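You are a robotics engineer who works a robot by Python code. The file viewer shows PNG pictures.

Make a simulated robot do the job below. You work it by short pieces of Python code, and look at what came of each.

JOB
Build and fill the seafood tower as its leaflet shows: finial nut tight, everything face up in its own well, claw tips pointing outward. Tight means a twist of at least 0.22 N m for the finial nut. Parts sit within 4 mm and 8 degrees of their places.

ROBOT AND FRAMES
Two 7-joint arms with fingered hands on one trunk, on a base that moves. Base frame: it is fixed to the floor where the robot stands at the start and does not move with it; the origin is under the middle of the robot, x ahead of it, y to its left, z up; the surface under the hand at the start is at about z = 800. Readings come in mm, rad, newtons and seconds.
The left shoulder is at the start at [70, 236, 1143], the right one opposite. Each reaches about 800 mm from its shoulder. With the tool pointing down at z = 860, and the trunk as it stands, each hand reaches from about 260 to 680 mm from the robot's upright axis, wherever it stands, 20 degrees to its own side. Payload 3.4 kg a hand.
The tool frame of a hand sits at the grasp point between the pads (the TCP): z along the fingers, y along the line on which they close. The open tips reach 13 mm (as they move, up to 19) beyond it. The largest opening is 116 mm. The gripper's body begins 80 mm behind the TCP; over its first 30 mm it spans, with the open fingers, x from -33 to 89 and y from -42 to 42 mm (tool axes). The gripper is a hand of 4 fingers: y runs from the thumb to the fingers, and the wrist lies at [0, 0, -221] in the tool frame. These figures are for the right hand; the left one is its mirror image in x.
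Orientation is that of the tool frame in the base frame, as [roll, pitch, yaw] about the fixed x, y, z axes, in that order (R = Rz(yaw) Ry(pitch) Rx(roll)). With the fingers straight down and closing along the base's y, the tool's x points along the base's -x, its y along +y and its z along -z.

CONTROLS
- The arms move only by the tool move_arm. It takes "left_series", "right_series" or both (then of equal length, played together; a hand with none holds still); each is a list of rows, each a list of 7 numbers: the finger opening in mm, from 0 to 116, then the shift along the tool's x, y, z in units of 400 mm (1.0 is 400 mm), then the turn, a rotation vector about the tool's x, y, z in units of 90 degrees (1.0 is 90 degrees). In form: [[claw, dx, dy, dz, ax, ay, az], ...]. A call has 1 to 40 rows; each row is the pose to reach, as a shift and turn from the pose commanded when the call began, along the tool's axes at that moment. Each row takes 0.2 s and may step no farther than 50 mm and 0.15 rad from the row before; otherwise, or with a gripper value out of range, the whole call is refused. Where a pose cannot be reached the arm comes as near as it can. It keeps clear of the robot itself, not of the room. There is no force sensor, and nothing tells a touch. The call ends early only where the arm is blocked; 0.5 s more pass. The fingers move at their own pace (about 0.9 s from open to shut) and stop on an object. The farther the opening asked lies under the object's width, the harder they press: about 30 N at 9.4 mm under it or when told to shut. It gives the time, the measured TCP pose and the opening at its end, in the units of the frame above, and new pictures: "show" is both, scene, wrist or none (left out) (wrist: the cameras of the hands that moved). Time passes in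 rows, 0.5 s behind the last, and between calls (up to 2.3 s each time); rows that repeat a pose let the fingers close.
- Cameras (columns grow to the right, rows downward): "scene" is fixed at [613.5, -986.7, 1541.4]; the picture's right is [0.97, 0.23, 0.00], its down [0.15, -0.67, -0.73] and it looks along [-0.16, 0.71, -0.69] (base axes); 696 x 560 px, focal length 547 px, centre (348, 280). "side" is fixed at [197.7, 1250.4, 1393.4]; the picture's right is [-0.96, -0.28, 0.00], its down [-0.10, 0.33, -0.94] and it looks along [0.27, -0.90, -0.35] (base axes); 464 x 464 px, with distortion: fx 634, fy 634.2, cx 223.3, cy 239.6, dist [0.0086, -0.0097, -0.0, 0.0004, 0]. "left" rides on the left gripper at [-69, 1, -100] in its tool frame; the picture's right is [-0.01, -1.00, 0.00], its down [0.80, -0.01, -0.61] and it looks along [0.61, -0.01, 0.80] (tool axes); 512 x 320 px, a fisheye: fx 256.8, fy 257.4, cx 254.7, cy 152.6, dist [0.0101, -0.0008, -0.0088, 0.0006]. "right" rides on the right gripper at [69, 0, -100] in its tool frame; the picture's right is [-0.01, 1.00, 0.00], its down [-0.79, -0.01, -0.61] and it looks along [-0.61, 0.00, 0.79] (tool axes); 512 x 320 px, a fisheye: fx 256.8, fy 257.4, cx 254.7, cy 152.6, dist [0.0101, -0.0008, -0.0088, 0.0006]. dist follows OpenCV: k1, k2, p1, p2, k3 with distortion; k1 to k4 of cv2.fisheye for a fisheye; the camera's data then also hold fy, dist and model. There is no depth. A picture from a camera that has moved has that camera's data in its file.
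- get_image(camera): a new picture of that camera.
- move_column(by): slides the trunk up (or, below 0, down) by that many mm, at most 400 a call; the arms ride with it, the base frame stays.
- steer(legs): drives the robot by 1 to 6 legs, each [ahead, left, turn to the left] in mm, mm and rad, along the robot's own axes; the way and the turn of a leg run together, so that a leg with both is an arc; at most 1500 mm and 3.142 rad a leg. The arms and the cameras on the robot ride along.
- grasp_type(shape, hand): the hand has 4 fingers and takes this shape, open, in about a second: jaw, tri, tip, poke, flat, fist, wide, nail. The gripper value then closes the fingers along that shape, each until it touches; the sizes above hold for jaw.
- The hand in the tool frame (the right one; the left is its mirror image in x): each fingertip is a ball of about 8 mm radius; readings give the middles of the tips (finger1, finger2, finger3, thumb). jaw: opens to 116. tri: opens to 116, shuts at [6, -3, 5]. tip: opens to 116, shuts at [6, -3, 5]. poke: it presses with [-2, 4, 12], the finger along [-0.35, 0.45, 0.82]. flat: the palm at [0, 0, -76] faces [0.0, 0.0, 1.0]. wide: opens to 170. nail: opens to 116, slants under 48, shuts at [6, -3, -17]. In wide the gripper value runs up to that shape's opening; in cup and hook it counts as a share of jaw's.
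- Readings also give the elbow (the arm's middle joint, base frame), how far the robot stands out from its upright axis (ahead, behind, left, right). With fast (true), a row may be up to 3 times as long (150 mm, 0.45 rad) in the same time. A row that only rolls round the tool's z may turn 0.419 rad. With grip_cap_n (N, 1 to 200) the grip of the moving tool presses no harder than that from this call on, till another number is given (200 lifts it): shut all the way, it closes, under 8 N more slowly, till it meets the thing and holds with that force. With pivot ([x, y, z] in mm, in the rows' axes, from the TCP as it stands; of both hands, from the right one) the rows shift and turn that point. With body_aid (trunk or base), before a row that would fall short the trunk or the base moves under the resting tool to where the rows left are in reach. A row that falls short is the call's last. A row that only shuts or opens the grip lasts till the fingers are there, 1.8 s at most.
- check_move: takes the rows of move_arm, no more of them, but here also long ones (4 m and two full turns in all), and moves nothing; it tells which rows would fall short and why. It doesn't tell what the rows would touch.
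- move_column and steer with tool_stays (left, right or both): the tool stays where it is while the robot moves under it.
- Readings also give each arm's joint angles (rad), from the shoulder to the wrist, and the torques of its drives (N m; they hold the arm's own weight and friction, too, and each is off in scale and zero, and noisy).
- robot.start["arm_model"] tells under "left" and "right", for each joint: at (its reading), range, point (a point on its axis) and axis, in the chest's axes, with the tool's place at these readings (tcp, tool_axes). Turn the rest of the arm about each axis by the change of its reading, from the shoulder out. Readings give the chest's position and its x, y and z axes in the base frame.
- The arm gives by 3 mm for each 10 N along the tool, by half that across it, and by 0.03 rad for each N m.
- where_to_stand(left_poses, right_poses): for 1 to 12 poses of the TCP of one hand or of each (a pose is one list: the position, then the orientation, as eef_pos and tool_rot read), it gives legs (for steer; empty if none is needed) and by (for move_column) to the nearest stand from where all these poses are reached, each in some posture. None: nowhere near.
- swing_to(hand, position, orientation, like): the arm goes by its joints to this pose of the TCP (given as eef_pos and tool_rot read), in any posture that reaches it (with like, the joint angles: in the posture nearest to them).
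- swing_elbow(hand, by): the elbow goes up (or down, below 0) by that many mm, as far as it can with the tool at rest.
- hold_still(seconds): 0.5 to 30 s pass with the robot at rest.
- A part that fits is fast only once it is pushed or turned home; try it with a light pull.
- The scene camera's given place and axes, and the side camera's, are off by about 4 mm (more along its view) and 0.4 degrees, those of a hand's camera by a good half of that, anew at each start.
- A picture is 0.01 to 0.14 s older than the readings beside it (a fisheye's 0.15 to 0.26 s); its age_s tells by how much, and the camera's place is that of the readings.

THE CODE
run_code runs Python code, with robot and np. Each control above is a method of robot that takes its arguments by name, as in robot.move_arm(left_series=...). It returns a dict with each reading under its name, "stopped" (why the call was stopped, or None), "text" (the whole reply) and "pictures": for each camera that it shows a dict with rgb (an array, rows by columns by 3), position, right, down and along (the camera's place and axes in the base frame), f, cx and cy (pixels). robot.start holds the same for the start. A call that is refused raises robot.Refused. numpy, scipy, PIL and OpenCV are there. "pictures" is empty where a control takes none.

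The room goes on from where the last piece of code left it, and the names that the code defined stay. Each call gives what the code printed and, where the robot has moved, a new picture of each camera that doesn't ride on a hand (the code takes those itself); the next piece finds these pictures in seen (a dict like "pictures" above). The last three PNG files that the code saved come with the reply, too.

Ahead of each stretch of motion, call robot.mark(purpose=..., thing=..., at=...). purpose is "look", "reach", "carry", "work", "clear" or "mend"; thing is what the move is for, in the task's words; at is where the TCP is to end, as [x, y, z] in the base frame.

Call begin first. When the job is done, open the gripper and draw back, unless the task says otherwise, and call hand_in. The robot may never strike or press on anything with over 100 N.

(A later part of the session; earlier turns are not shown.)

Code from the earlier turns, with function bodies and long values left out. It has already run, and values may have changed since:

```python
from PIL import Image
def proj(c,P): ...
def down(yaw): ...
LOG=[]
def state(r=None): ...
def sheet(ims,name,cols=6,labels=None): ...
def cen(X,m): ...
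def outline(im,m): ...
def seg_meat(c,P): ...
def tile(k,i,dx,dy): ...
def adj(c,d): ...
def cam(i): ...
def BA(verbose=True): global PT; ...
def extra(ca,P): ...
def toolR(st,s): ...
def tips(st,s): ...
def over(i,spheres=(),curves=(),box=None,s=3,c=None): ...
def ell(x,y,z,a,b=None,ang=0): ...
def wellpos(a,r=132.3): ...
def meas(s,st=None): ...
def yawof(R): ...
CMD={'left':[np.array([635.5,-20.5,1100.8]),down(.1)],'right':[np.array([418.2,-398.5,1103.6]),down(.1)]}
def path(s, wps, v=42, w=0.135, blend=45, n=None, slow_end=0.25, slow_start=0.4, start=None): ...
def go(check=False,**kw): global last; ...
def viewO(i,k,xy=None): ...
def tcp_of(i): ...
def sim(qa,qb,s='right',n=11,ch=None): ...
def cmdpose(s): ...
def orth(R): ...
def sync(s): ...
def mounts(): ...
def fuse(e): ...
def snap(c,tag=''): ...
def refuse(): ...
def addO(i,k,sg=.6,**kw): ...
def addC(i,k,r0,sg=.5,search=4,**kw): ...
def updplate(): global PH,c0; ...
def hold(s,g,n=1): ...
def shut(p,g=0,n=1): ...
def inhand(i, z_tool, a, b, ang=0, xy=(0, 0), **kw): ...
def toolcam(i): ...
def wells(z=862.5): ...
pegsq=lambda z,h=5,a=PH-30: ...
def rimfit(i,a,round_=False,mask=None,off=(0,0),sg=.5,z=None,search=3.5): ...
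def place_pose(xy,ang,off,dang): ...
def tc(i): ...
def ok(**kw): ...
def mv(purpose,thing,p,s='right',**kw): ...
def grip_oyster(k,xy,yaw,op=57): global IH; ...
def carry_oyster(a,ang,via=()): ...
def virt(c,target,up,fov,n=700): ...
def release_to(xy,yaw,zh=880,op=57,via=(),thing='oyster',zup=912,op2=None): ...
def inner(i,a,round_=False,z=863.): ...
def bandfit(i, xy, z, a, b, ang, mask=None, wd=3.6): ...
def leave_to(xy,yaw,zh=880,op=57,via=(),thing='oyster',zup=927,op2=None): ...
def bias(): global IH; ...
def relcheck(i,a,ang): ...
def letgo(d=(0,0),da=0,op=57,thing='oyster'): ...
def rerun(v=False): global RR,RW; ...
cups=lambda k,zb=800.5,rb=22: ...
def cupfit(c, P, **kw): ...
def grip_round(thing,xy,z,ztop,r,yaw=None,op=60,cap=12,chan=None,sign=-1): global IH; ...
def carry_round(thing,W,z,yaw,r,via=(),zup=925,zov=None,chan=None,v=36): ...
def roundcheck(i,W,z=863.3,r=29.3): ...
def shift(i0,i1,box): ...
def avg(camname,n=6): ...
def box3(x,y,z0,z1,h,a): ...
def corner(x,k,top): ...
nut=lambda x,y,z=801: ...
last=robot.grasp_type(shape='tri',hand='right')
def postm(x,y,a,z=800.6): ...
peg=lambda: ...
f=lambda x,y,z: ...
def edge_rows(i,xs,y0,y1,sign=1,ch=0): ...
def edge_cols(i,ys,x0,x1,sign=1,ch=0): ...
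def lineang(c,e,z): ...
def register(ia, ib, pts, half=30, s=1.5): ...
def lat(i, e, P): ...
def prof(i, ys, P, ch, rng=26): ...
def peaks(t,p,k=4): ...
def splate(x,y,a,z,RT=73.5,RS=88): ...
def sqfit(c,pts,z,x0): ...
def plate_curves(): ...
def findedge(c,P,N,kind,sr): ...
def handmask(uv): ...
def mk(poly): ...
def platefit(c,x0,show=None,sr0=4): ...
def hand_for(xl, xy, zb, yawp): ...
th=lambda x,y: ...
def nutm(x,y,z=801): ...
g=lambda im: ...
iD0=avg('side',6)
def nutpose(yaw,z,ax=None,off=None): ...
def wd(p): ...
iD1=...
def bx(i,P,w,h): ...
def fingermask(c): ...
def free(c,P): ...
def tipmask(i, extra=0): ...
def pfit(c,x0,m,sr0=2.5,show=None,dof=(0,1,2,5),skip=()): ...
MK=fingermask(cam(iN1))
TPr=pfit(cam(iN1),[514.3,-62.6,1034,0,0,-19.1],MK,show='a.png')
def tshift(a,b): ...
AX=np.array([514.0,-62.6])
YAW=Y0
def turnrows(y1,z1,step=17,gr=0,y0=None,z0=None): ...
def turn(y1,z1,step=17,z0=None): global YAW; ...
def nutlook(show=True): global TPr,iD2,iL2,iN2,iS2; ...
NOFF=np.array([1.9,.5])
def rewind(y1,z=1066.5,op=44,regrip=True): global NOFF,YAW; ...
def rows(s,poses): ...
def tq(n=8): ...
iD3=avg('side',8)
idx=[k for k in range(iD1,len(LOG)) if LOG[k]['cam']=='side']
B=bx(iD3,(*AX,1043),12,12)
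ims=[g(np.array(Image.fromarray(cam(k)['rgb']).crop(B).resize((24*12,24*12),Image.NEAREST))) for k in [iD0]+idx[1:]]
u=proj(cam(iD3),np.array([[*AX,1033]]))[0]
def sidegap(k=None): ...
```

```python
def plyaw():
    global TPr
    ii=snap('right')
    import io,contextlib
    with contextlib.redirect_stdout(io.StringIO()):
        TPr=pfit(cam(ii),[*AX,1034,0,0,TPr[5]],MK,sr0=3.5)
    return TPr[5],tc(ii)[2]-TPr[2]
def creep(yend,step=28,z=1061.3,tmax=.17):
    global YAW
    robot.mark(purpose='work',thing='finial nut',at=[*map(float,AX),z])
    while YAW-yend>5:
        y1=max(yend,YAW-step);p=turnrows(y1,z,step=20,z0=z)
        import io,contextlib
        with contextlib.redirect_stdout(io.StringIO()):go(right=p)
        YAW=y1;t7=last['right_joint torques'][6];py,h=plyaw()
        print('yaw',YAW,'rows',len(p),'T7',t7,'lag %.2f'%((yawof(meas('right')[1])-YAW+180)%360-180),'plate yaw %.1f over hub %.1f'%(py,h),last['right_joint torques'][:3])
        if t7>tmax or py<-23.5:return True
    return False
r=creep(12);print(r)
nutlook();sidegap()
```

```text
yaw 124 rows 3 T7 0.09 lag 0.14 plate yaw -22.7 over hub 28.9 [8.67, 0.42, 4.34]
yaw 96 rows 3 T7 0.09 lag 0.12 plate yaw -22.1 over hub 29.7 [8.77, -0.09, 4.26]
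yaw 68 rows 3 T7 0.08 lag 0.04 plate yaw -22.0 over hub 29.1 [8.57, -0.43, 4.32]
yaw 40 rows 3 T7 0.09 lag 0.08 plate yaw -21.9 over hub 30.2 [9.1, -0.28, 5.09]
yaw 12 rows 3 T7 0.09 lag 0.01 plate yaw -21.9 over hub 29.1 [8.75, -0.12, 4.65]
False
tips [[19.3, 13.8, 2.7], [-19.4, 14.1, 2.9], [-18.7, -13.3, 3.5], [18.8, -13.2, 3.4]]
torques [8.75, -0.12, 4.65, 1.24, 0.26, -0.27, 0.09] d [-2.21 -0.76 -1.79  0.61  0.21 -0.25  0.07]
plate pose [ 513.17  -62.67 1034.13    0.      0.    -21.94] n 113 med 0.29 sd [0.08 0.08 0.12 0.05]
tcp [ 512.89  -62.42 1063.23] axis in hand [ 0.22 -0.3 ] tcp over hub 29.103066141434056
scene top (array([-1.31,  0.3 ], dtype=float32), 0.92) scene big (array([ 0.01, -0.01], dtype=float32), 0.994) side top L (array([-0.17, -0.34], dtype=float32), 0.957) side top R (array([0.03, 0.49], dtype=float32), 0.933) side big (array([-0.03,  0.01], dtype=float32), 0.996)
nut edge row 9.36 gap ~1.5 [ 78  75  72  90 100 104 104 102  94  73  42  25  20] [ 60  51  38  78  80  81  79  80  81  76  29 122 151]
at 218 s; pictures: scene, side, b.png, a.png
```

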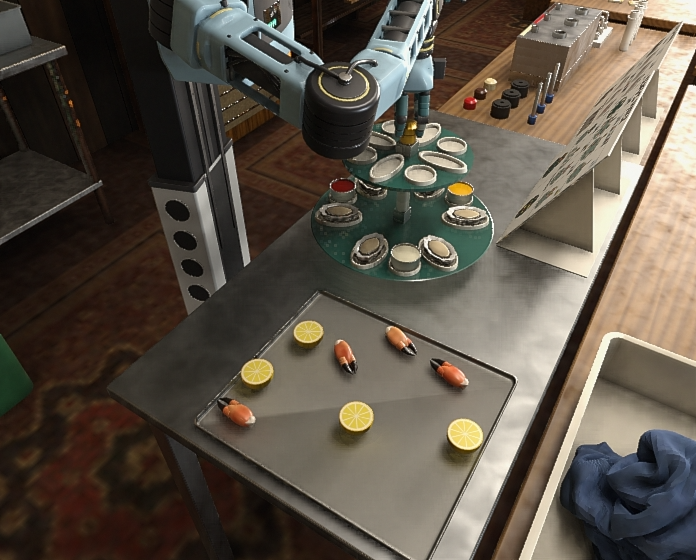

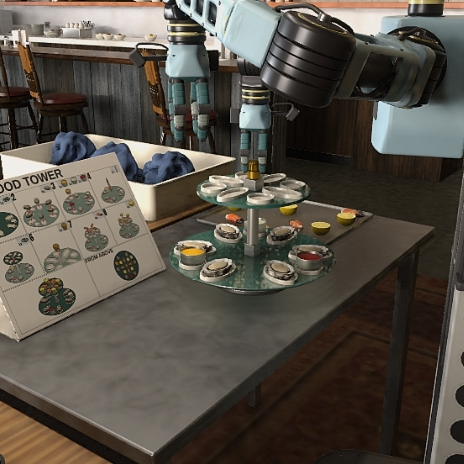

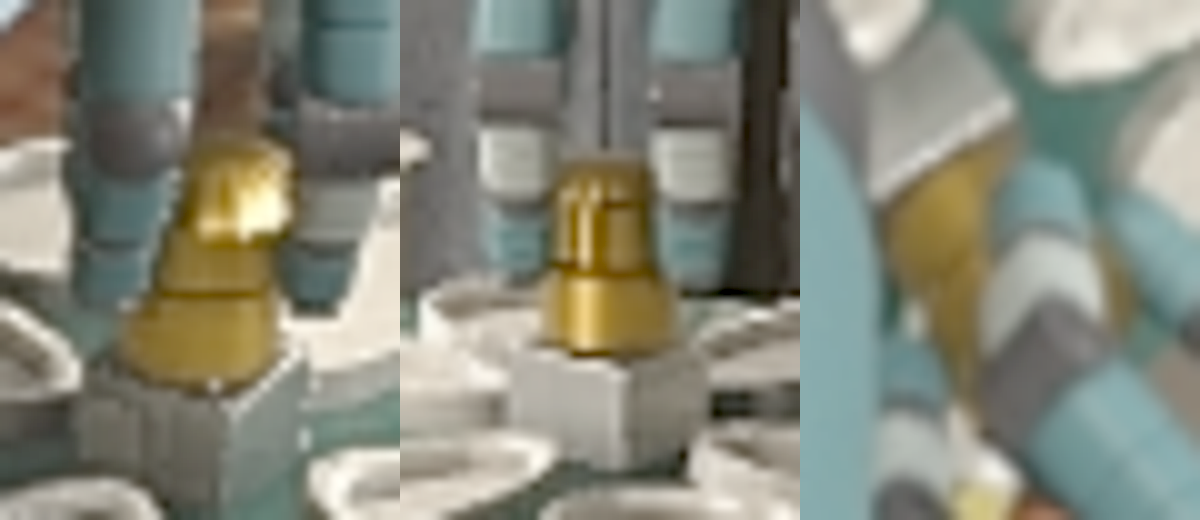

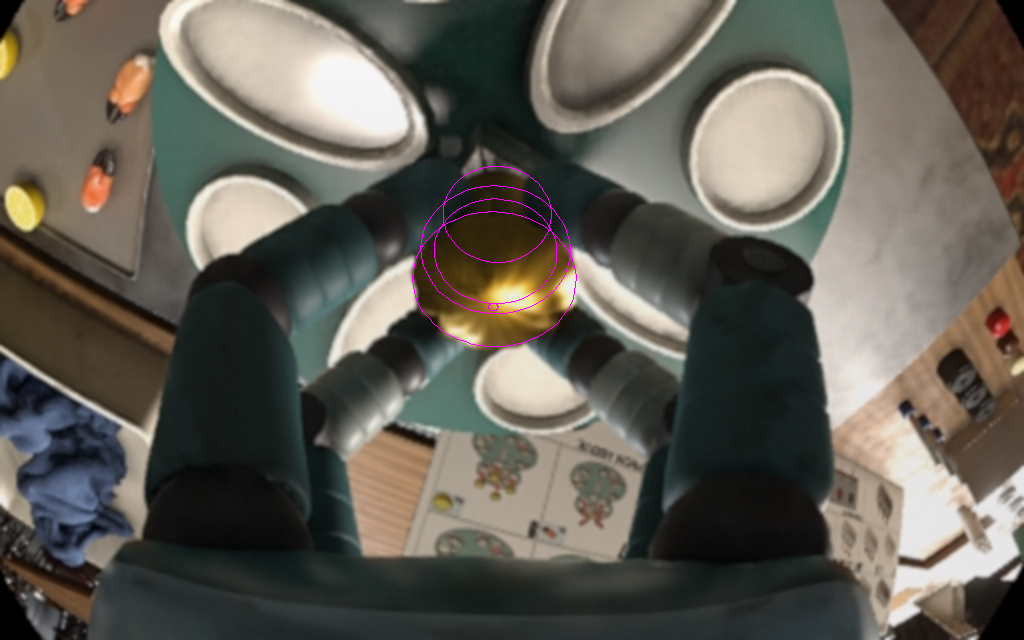

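```python
rewind(332,z=1063.8)
print(last['right_joint torques'])
r=creep(12,step=32,z=1060.8);print(r)
nutlook();sidegap()
```

```text
right 18 rows; at [ 513.9  -63.3 1063.3] yaw -27.9 err [-0.1 -0.7 -0.5] [-0.24 -0.    0.06] w 18.7 q [ 1.45  0.53 -1.5   2.02 -1.66  1.63 -2.73] chest z 1300.4
[11.57, 0.87, 6.74, 0.58, -0.07, 0.14, 0.06]
Traceback (most recent call last):
  File "code111", line 4, in <module>
    r=creep(12,step=32,z=1060.8);print(r)
  File "code110", line 15, in creep
    with contextlib.redirect_stdout(io.StringIO()):go(right=p)
                                                   ~~^^^^^^^^^
  File "code16", line 44, in go
    last=robot.move_arm(**a,**kw)
Refused: row 1 steps farther than a row can; nothing moved
at 223 s; pictures: scene, side
```

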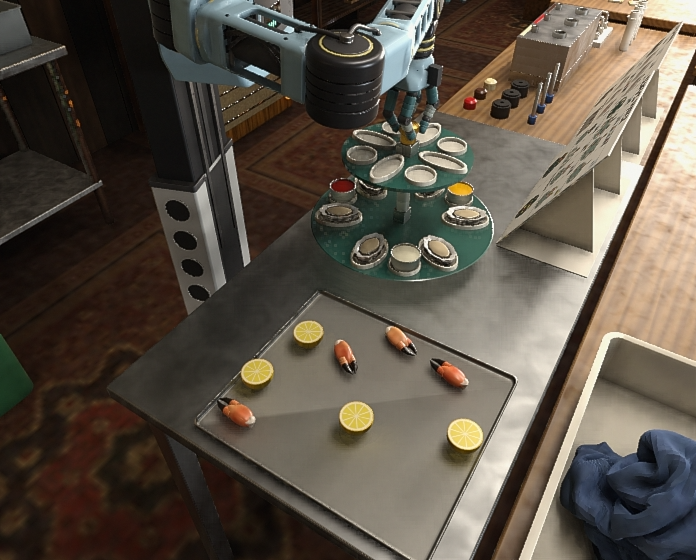

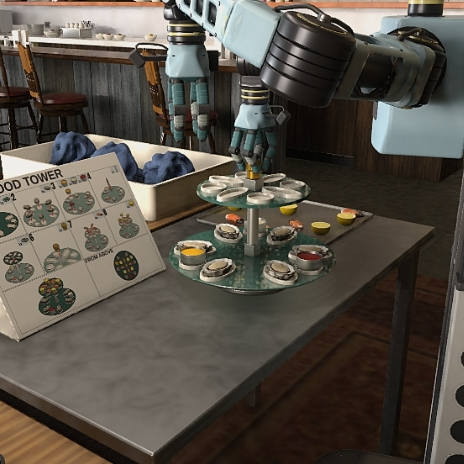

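```python
def creep(yend,step=28,z=1061.3,tmax=.17):
    global YAW
    import io,contextlib
    robot.mark(purpose='work',thing='finial nut',at=[*map(float,AX),z])
    while YAW-yend>1:
        y1=max(yend,YAW-step);p=turnrows(y1,z,step=20)
        with contextlib.redirect_stdout(io.StringIO()):go(right=p)
        YAW=y1;t7=last['right_joint torques'][6];py,h=plyaw()
        print('yaw',YAW,'rows',len(p),'T7',t7,'lag %.2f'%((yawof(meas('right')[1])-YAW+180)%360-180),'plate yaw %.1f over hub %.1f'%(py,h),last['right_joint torques'][:3])
        if t7>tmax or py<-23.7:return True
    return False
r=creep(12,step=32,z=1061);print(r)
nutlook();sidegap()
```

```text
yaw 300 rows 3 T7 0.09 lag -0.37 plate yaw -21.9 over hub 28.3 [8.99, 0.6, 4.86]
yaw 268 rows 3 T7 0.08 lag -0.17 plate yaw -22.8 over hub 28.5 [8.64, 0.34, 4.67]
yaw 236 rows 3 T7 0.09 lag -0.19 plate yaw -22.6 over hub 28.2 [8.75, -0.38, 4.81]
yaw 204 rows 3 T7 0.08 lag -0.16 plate yaw -22.5 over hub 28.2 [8.97, -0.43, 5.1]
yaw 172 rows 3 T7 0.09 lag -0.14 plate yaw -22.7 over hub 27.8 [9.11, -0.82, 5.19]
yaw 140 rows 3 T7 0.08 lag -0.28 plate yaw -22.6 over hub 28.0 [9.61, -1.12, 5.7]
yaw 108 rows 3 T7 0.09 lag 0.09 plate yaw -22.0 over hub 27.5 [10.13, -0.61, 5.53]
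yaw 76 rows 3 T7 0.09 lag 0.01 plate yaw -22.2 over hub 27.4 [10.13, -0.38, 6.01]
yaw 44 rows 3 T7 0.09 lag 0.09 plate yaw -22.0 over hub 28.3 [9.23, 0.8, 5.07]
yaw 12 rows 3 T7 0.09 lag 0.07 plate yaw -21.6 over hub 27.5 [10.11, 0.67, 5.78]
False
tips [[19.1, 12.2, 2.8], [-19.1, 15.1, 4.2], [-19.2, -17.0, 4.0], [20.0, -10.7, 1.5]]
torques [10.11, 0.67, 5.78, 1.07, -0.15, -0.17, 0.09] d [-0.85  0.03 -0.66  0.44 -0.2  -0.15  0.07]
plate pose [ 514.29  -63.21 1033.89    0.      0.    -21.59] n 111 med 0.29 sd [0.07 0.06 0.09 0.04]
tcp [ 512.78  -62.39 1061.41] axis in hand [ 1.3  -1.12] tcp over hub 27.513826522539375
scene top (array([-0.79,  0.43], dtype=float32), 0.927) scene big (array([-0.01,  0.03], dtype=float32), 0.994) side top L (array([-0.65, -0.22], dtype=float32), 0.959) side top R (array([-0.39,  0.16], dtype=float32), 0.923) side big (array([-0.01,  0.02], dtype=float32), 0.996)
nut edge row 9.68 gap ~0.7 [78 74 61 77 88 94 97 96 92 77 49 30 20] [ 53  56  31  53  69  70  70  70  72  69  27 109 136]
at 235 s; pictures: scene, side, b.png, a.png
```

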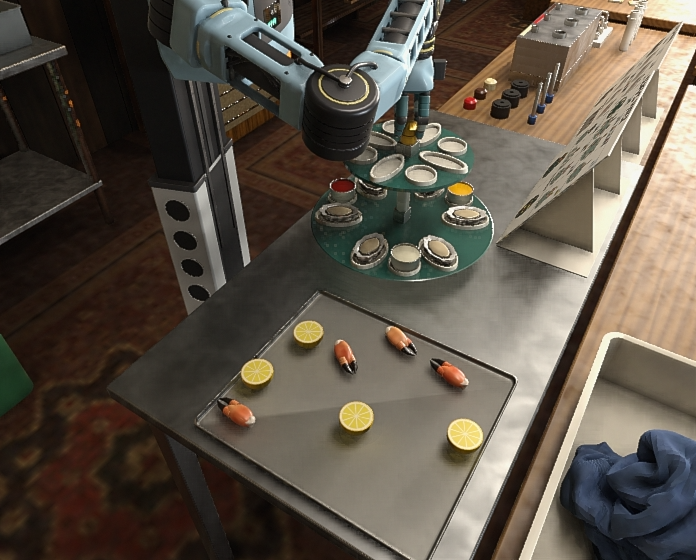

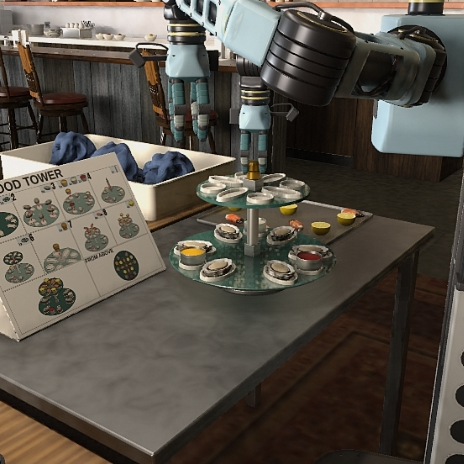

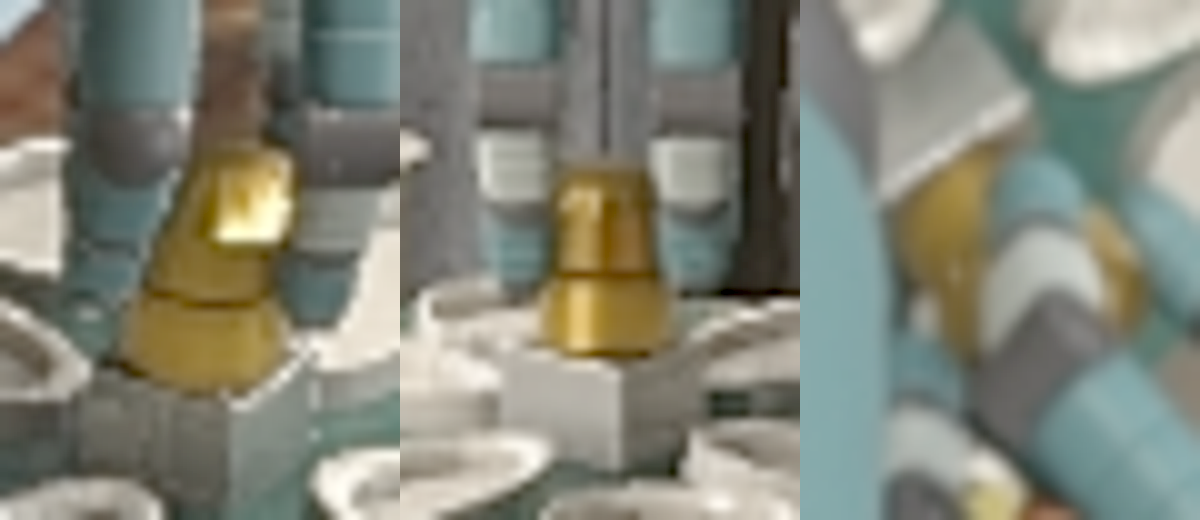

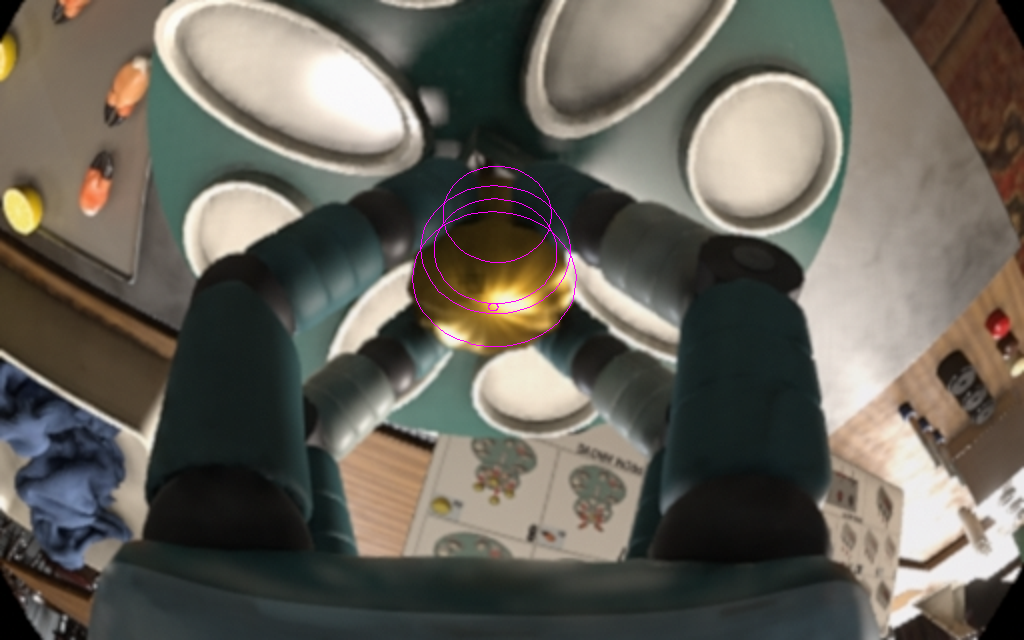

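```python
rewind(332,z=1062.8)
print(last['right_joint torques'])
r=creep(12,step=29,z=1059.5);print(r)
nutlook();sidegap()
```

```text
right 18 rows; at [ 514.5  -62.3 1062.8] yaw -27.8 err [0.5 0.3 0. ] [-0.08  0.04  0.18] w 16.9 q [ 1.45  0.53 -1.5   2.03 -1.67  1.62 -2.73] chest z 1301.7
[11.19, 0.31, 6.71, 0.73, 0.01, -0.14, 0.06]
yaw 303 rows 3 T7 0.08 lag -0.10 plate yaw -21.9 over hub 27.4 [8.42, 0.86, 4.46]
yaw 274 rows 3 T7 0.06 lag 0.37 plate yaw -23.5 over hub 28.1 [8.56, 0.94, 4.35]
yaw 245 rows 3 T7 0.08 lag 0.15 plate yaw -22.2 over hub 27.5 [9.21, 0.83, 5.01]
yaw 216 rows 3 T7 0.1 lag -0.02 plate yaw -22.3 over hub 26.9 [8.29, -0.05, 4.43]
yaw 187 rows 3 T7 0.08 lag 0.10 plate yaw -24.0 over hub 27.6 [8.02, -0.69, 4.07]
True
tips [[18.9, 12.6, 2.4], [-18.8, 16.1, 4.7], [-19.2, -15.2, 3.4], [19.9, -9.8, 2.1]]
torques [8.02, -0.69, 4.07, 1.0, 0.25, -0.33, 0.08] d [-2.94 -1.33 -2.37  0.37  0.2  -0.31  0.06]
plate pose [ 512.44  -63.01 1033.99    0.      0.    -23.96] n 132 med 0.32 sd [0.08 0.07 0.09 0.04]
tcp [ 513.54  -62.89 1061.56] axis in hand [ 1.11 -0.01] tcp over hub 27.56680955957563
scene top (array([-1.57,  0.2 ], dtype=float32), 0.929) scene big (array([-0.03,  0.01], dtype=float32), 0.994) side top L (array([-0.01, -0.36], dtype=float32), 0.951) side top R (array([0.14, 0.6 ], dtype=float32), 0.938) side big (array([-0.02,  0.  ], dtype=float32), 0.995)
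nut edge row 10.12 gap ~-0.3 [105  99  91  93 102 109 111 109 104  91  68  41  24] [ 95  96  55  59  90  90  87  86  85  75  61 117 153]
at 246 s; pictures: scene, side, b.png, a.png
```

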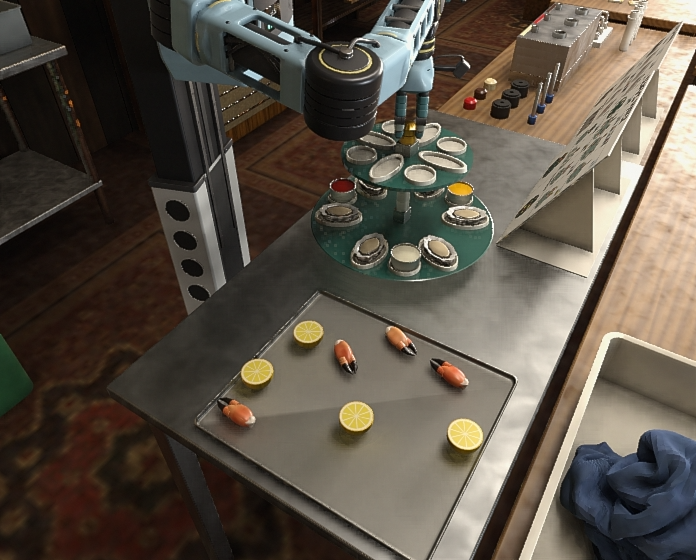

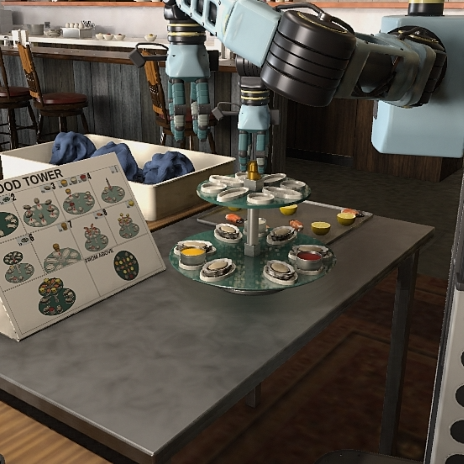

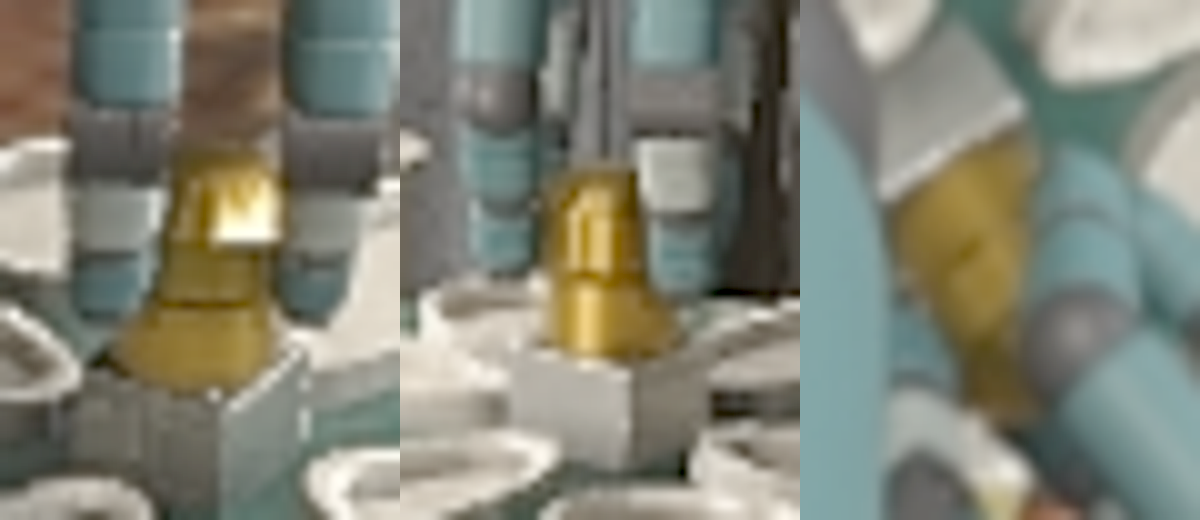

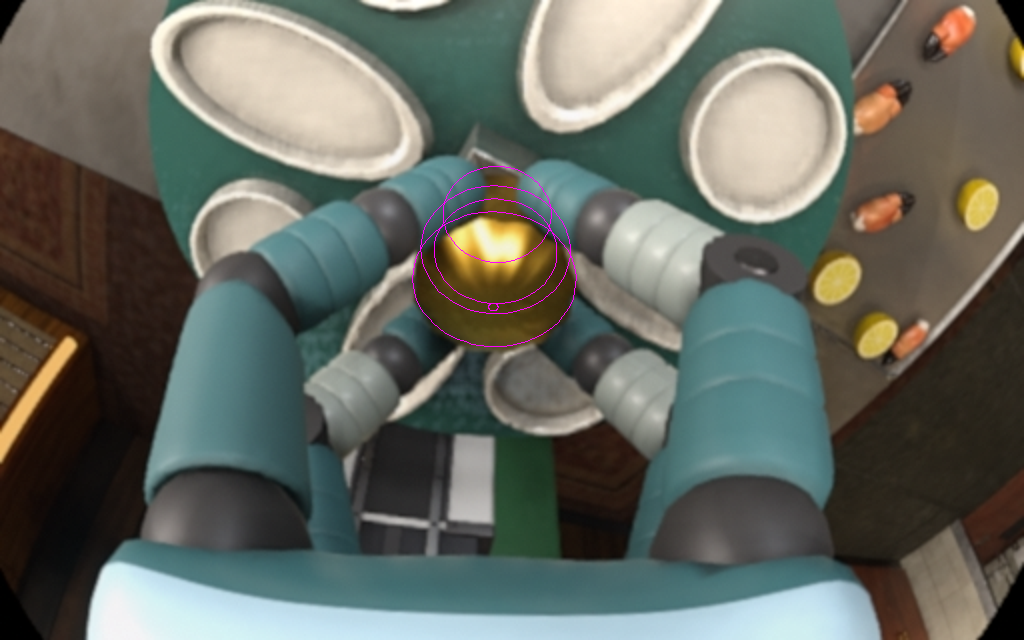

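```python
def creep(yend,step=28,z=1061.3,tmax=.17,pmin=-27):
    global YAW
    import io,contextlib
    robot.mark(purpose='work',thing='finial nut',at=[*map(float,AX),z])
    while YAW-yend>1:
        y1=max(yend,YAW-step);p=turnrows(y1,z,step=20)
        with contextlib.redirect_stdout(io.StringIO()):go(right=p)
        YAW=y1;t7=last['right_joint torques'][6];py,h=plyaw()
        print('yaw',YAW,'rows',len(p),'T7',t7,'lag %.2f'%((yawof(meas('right')[1])-YAW+180)%360-180),'plate yaw %.1f over hub %.1f'%(py,h),last['right_joint torques'][:3])
        if t7>tmax or py<pmin:return True
    return False
r=creep(12,step=20,z=1059,tmax=.14);print(r)
nutlook();sidegap()
```

```text
yaw 167 rows 2 T7 0.09 lag -0.12 plate yaw -22.0 over hub 27.1 [8.76, -0.23, 4.46]
yaw 147 rows 2 T7 0.09 lag 0.05 plate yaw -22.7 over hub 27.2 [8.38, -0.59, 4.24]
yaw 127 rows 2 T7 0.07 lag 0.06 plate yaw -22.9 over hub 26.6 [8.64, -0.61, 4.57]
yaw 107 rows 2 T7 0.08 lag 0.23 plate yaw -23.6 over hub 26.6 [8.96, -0.41, 5.02]
yaw 87 rows 2 T7 0.08 lag 0.01 plate yaw -23.3 over hub 27.0 [9.35, -0.46, 5.38]
yaw 67 rows 2 T7 0.08 lag 0.24 plate yaw -23.2 over hub 26.9 [9.22, -0.5, 5.18]
yaw 47 rows 2 T7 0.08 lag 0.02 plate yaw -22.4 over hub 27.2 [9.24, -0.24, 5.16]
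yaw 27 rows 2 T7 0.09 lag 0.02 plate yaw -23.2 over hub 26.6 [9.26, -0.19, 5.2]
yaw 12 rows 2 T7 0.12 lag -0.05 plate yaw -24.2 over hub 26.8 [9.06, -0.21, 4.92]
False
tips [[18.9, 12.6, 2.4], [-18.8, 16.1, 4.7], [-19.2, -15.2, 3.4], [19.8, -9.3, 1.1]]
torques [9.06, -0.21, 4.92, 0.88, -0.12, -0.17, 0.12] d [-1.9  -0.85 -1.52  0.25 -0.17 -0.15  0.1 ]
plate pose [ 514.18  -62.63 1034.18    0.      0.    -24.2 ] n 103 med 0.23 sd [0.08 0.07 0.1  0.05]
tcp [ 513.04  -62.6  1060.96] axis in hand [ 1.11 -0.26] tcp over hub 26.774974445679845
scene top (array([-2.3 ,  0.59], dtype=float32), 0.873) scene big (array([-0.01, -0.02], dtype=float32), 0.994) side top L (array([-0.71, -0.39], dtype=float32), 0.889) side top R (array([-0.3 ,  0.58], dtype=float32), 0.874) side big (array([-0.01,  0.01], dtype=float32), 0.996)
nut edge row 10.32 gap ~-0.7 [ 83  81  77  70  87  96 100 100  97  88  68  42  24] [ 66  70  55  37  65  72  73  73  73  63  55  90 137]
at 254 s; pictures: scene, side, b.png, a.png
```

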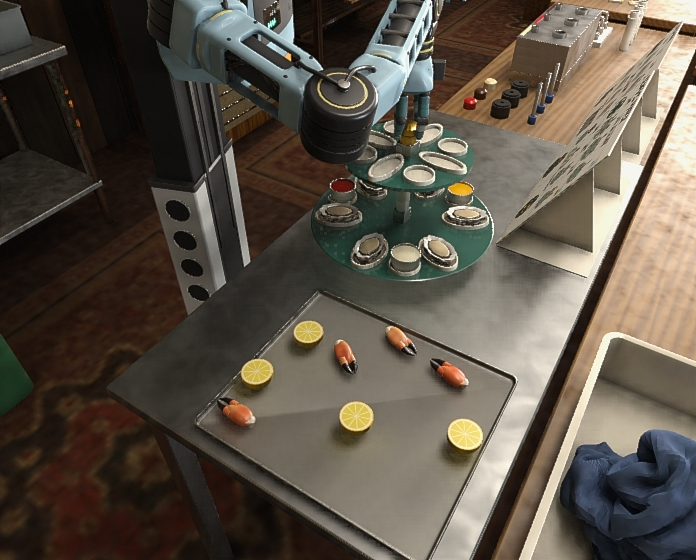

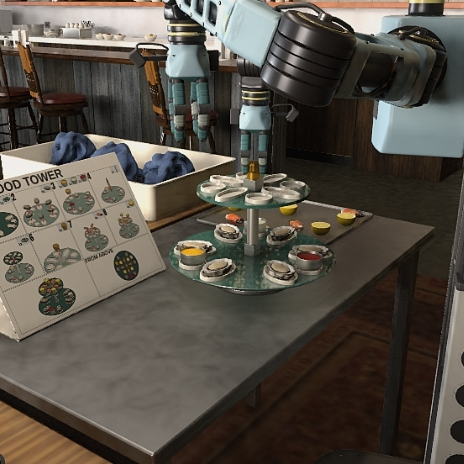

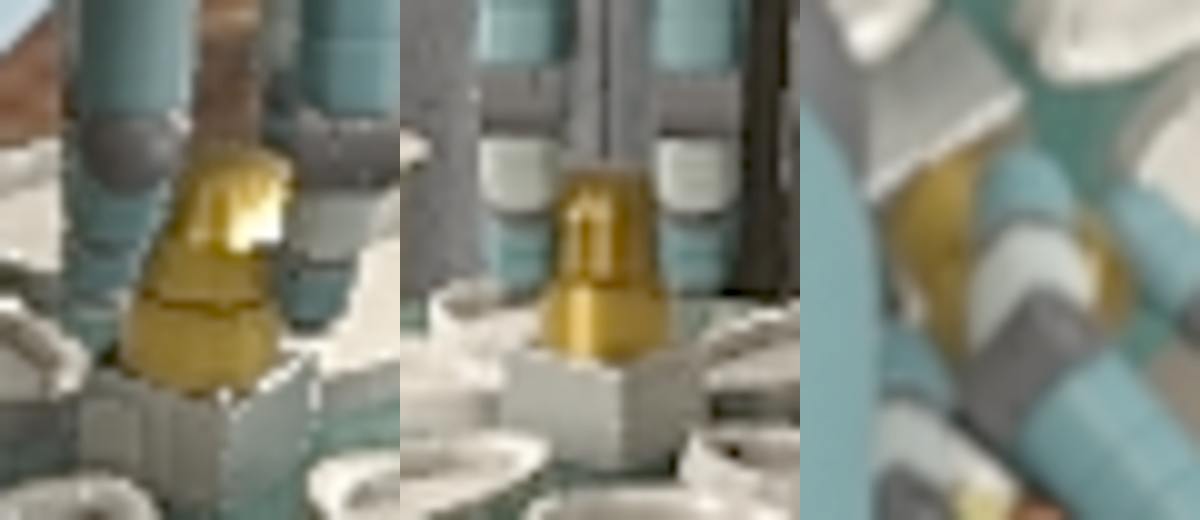

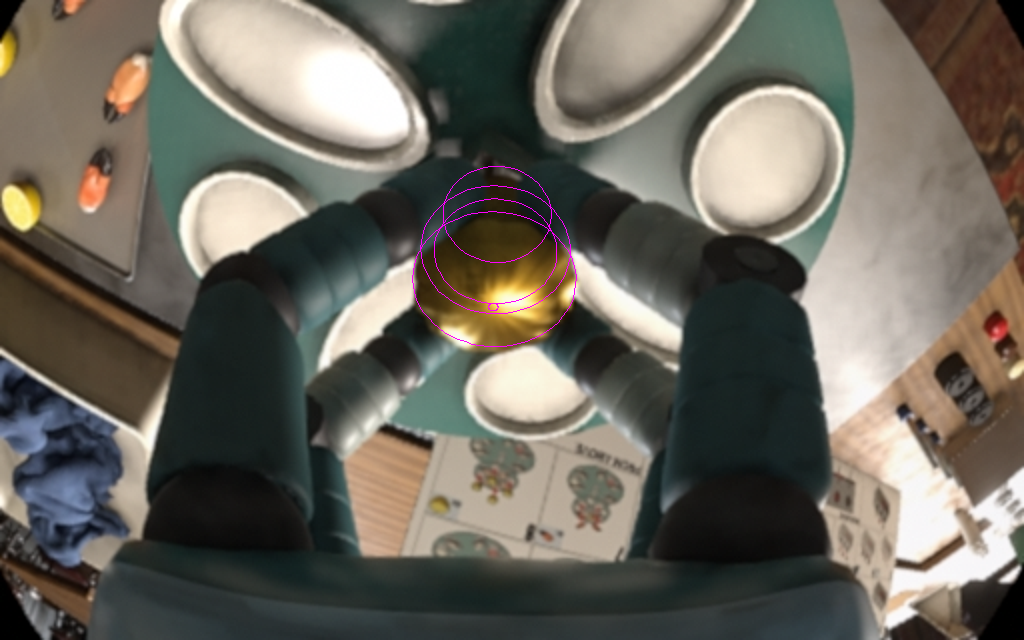

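```python
def rewind(y1,z=1066.5,op=44,regrip=True,cap=22):
    global YAW,NOFF
    p0=CMD['right'][0]
    p=[(np.r_[p0[:2],z],down(YAW),op)]
    NOFF=np.array([0.,0.])
    p+=turnrows(y1,z,step=23,gr=op,z0=z)
    if regrip:p=shut(p)
    mv('reach','finial nut',p,grip_cap_n=cap);YAW=y1
rewind(185,z=1062.3,cap=28)
print(last['right_joint torques'],plyaw())
r=creep(155,step=10,z=1058,tmax=.25);print(r)
nutlook()
```

```text
right 11 rows; at [ 515.6  -62.9 1062.7] yaw -175.0 err [ 1.6 -0.3  0.4] [-0.16  0.1   0.04] w 17.5 q [ 1.36  0.52 -1.42  2.02 -1.72  1.69 -0.17] chest z 1300.3
[10.94, 0.34, 6.78, 0.8, -0.01, -0.05, 0.01] (np.float64(-21.79653103528758), np.float64(29.186936128873185))
Traceback (most recent call last):
  File "code115", line 12, in <module>
    r=creep(155,step=10,z=1058,tmax=.25);print(r)
  File "code114", line 8, in creep
    with contextlib.redirect_stdout(io.StringIO()):go(right=p)
                                                   ~~^^^^^^^^^
  File "code16", line 44, in go
    last=robot.move_arm(**a,**kw)
Refused: row 1 steps farther than a row can; nothing moved
at 258 s; pictures: scene, side
```

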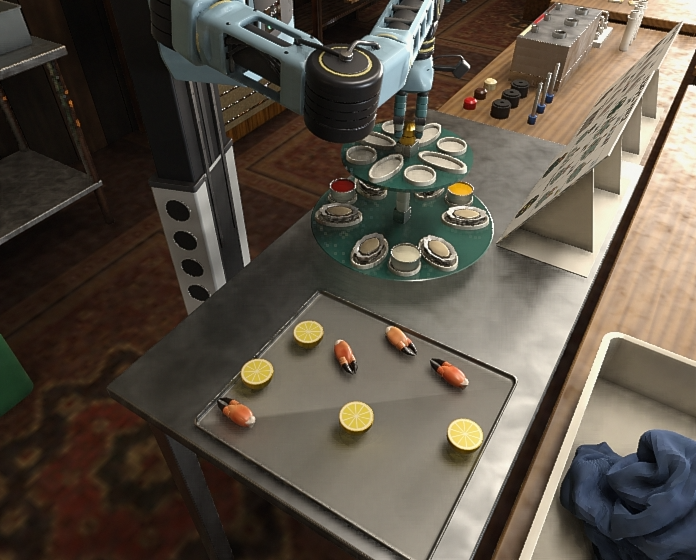

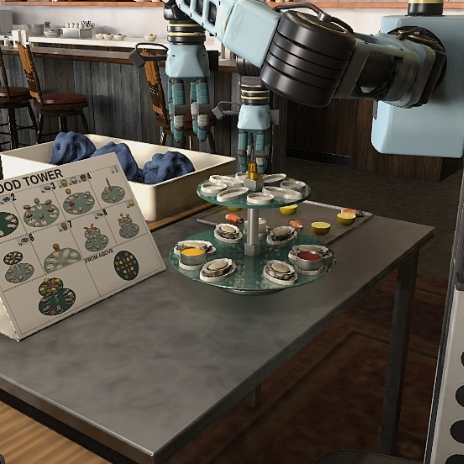

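```python
r=creep(145,step=8,z=1058.3,tmax=.25);print(r)
nutlook()
```

```text
yaw 177 rows 1 T7 0.16 lag 0.19 plate yaw -23.6 over hub 27.2 [8.5, -0.23, 3.91]
yaw 169 rows 1 T7 0.19 lag 0.23 plate yaw -24.6 over hub 26.9 [8.87, 0.65, 4.06]
yaw 161 rows 1 T7 0.27 lag 0.49 plate yaw -26.4 over hub 26.7 [7.91, -0.39, 3.88]
True
tips [[18.9, 12.6, 2.4], [-19.7, 15.0, 2.7], [-19.0, -14.3, 3.3], [20.0, -10.6, 1.9]]
torques [7.91, -0.39, 3.88, 0.97, 0.36, -0.19, 0.27] d [-3.05 -1.03 -2.56  0.34  0.31 -0.17  0.25]
plate pose [ 513.92  -62.81 1034.51    0.      0.    -26.4 ] n 135 med 0.25 sd [0.04 0.05 0.08 0.03]
tcp [ 514.58  -63.15 1061.24] axis in hand [ 0.74 -0.1 ] tcp over hub 26.731659857492104
scene top (array([-3.71,  0.76], dtype=float32), 0.851) scene big (array([-0.01,  0.02], dtype=float32), 0.994) side top L (array([-0.57, -0.69], dtype=float32), 0.866) side top R (array([0.11, 0.89], dtype=float32), 0.844) side big (array([-0.  ,  0.02], dtype=float32), 0.996)
at 261 s; pictures: scene, side, b.png, a.png
```

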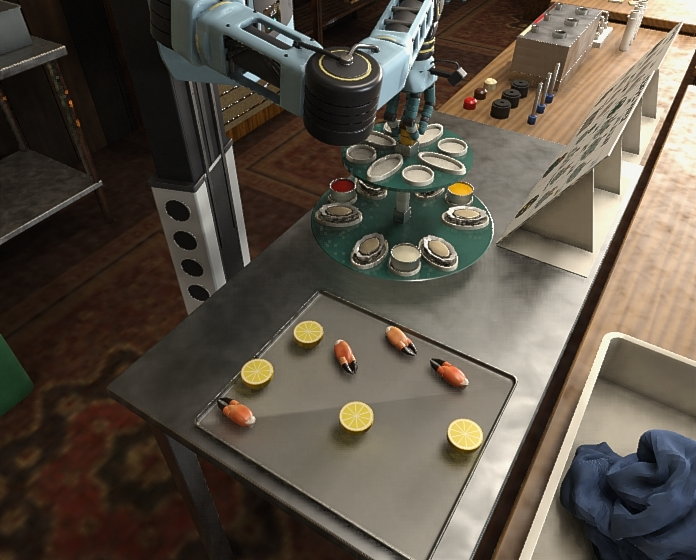

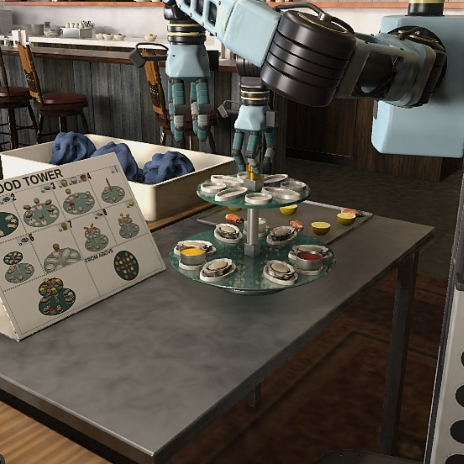

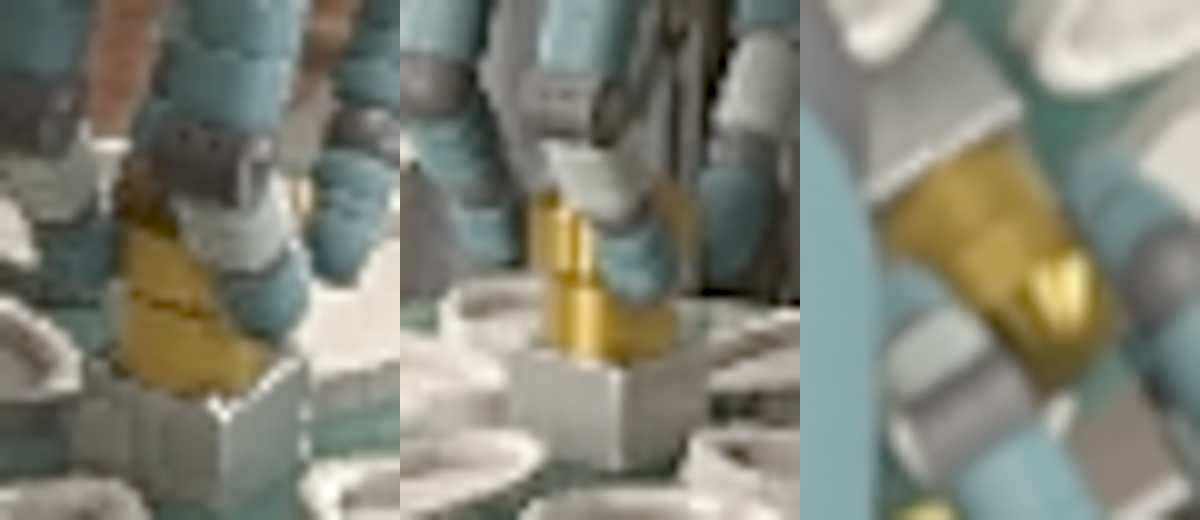

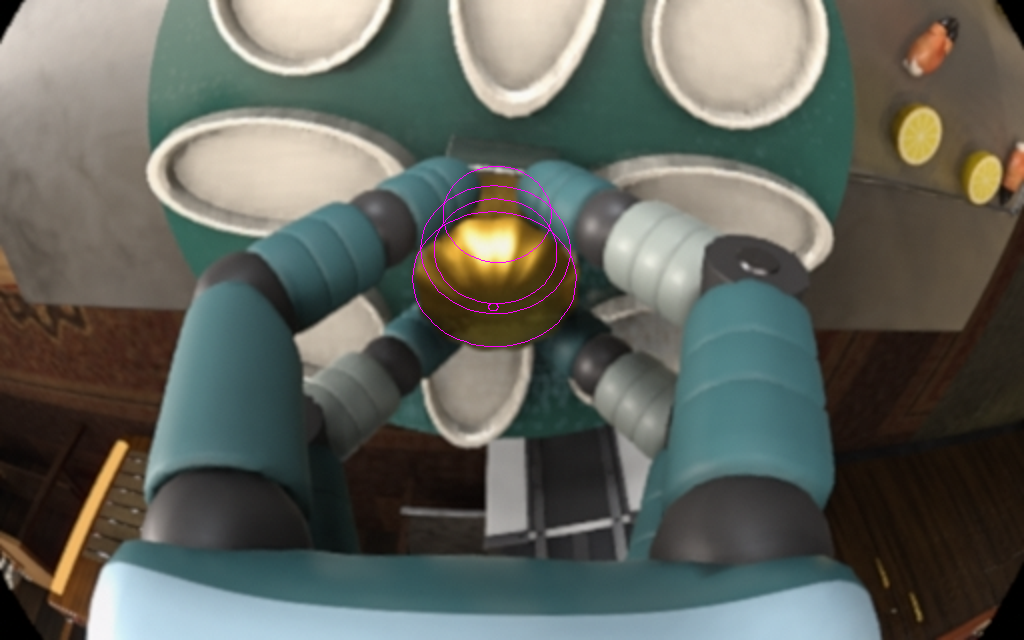

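```python
r=creep(137,step=8,z=1058.0,tmax=.365,pmin=-30);print(r)
nutlook()
```

```text
yaw 153 rows 1 T7 0.39 lag 0.41 plate yaw -25.4 over hub 26.7 [7.55, 0.36, 3.81]
True
tips [[18.9, 12.6, 2.4], [-19.7, 15.0, 2.7], [-19.0, -14.3, 3.3], [20.0, -10.6, 1.9]]
torques [7.55, 0.36, 3.81, 1.09, 0.59, -0.36, 0.39] d [-3.41 -0.28 -2.63  0.46  0.54 -0.34  0.37]
plate pose [ 513.51  -62.52 1033.6     0.      0.    -25.36] n 133 med 0.29 sd [0.04 0.05 0.07 0.03]
tcp [ 514.16  -63.07 1060.34] axis in hand [ 0.83 -0.21] tcp over hub 26.73583691480667
scene top (array([-3.98,  0.81], dtype=float32), 0.838) scene big (array([-0.02,  0.02], dtype=float32), 0.993) side top L (array([-0.64, -0.7 ], dtype=float32), 0.861) side top R (array([0.08, 0.97], dtype=float32), 0.842) side big (array([-0.03,  0.02], dtype=float32), 0.995)
at 261 s; pictures: scene, side, b.png, a.png
```

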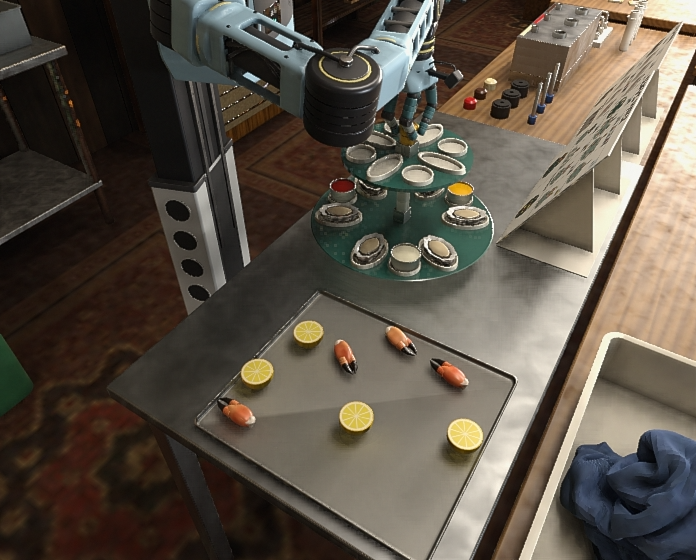

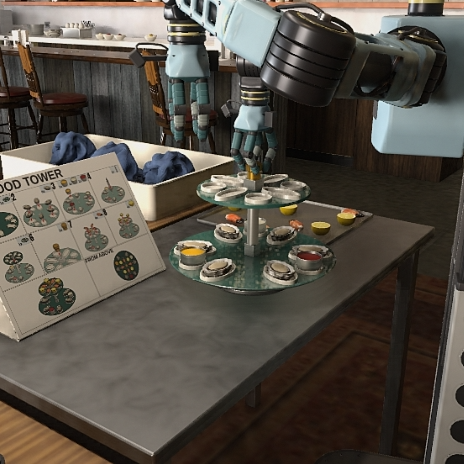

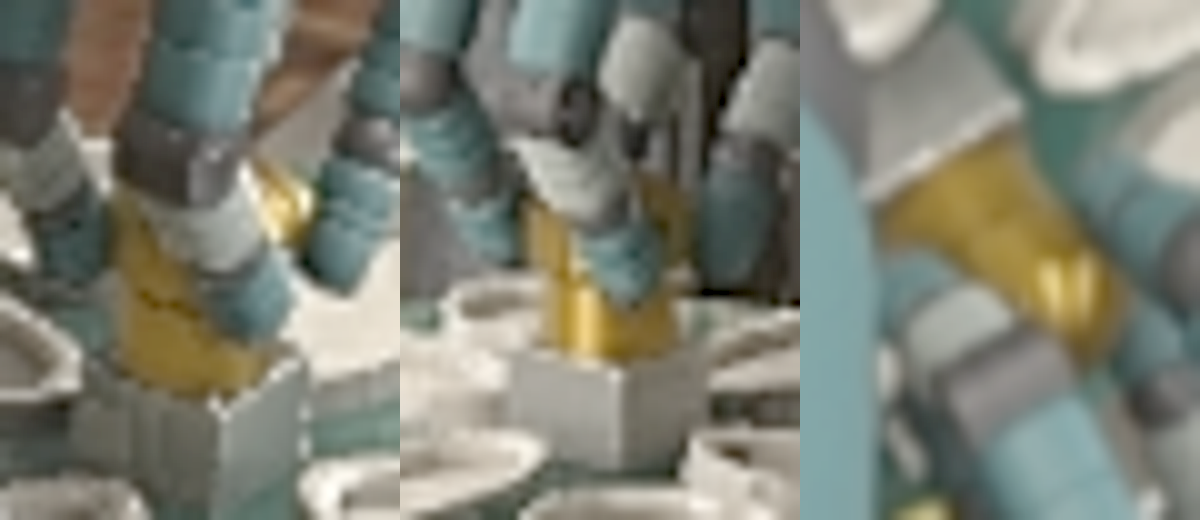

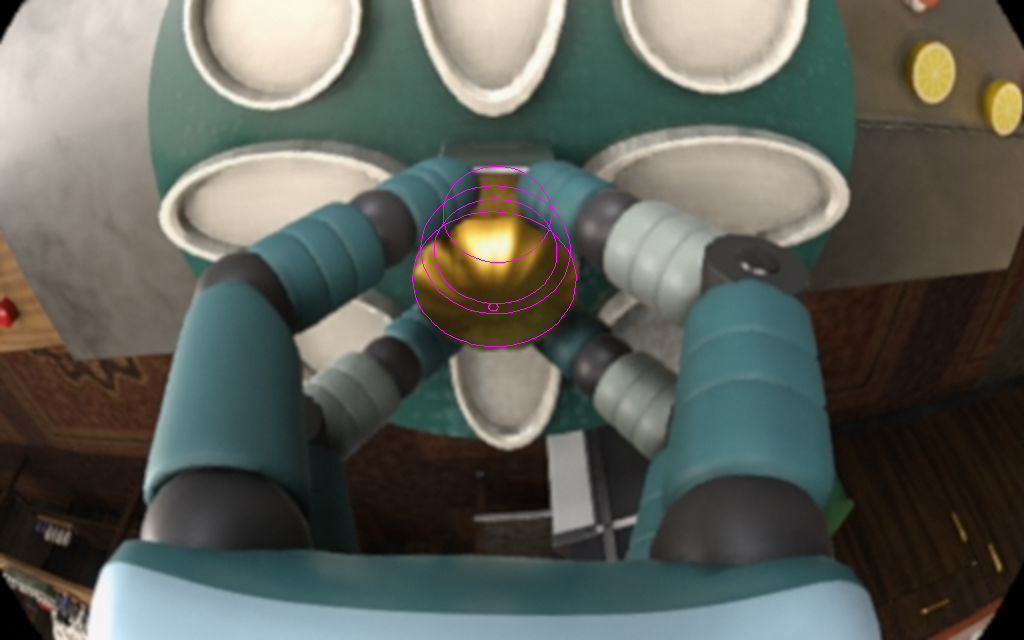

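```python
p=[(nutpose(YAW+2,1060),down(YAW+2),0),(nutpose(YAW+5,1061),down(YAW+5),0)]
mv('work','finial nut',p);YAW+=5
print(last['right_joint torques']);nutlook()
```

```text
right 2 rows; at [ 513.3  -62.6 1061. ] yaw 157.8 err [-0.7  0.   0. ] [ 0.03 -0.01 -0.23] w 17.0 q [ 1.34  0.52 -1.4   2.03 -1.73  1.7   0.3 ] chest z 1301.3
[10.32, -0.66, 5.52, 0.92, 0.31, -0.27, -0.09]
tips [[18.9, 12.6, 2.4], [-19.7, 15.0, 2.7], [-19.0, -14.3, 3.3], [20.0, -10.6, 1.9]]
torques [10.32, -0.66, 5.52, 0.92, 0.31, -0.27, -0.09] d [-0.64 -1.3  -0.92  0.29  0.26 -0.25 -0.11]
plate pose [ 513.24  -61.79 1034.68    0.      0.    -22.64] n 131 med 0.19 sd [0.05 0.05 0.07 0.03]
tcp [ 513.66  -62.35 1061.4 ] axis in hand [ 0.59 -0.36] tcp over hub 26.718231159854213
scene top (array([-2.58,  0.46], dtype=float32), 0.889) scene big (array([-0.01, -0.01], dtype=float32), 0.994) side top L (array([ 0.01, -0.53], dtype=float32), 0.914) side top R (array([0.11, 0.83], dtype=float32), 0.901) side big (array([0.01, 0.02], dtype=float32), 0.995)
at 262 s; pictures: scene, side, b.png, a.png
```

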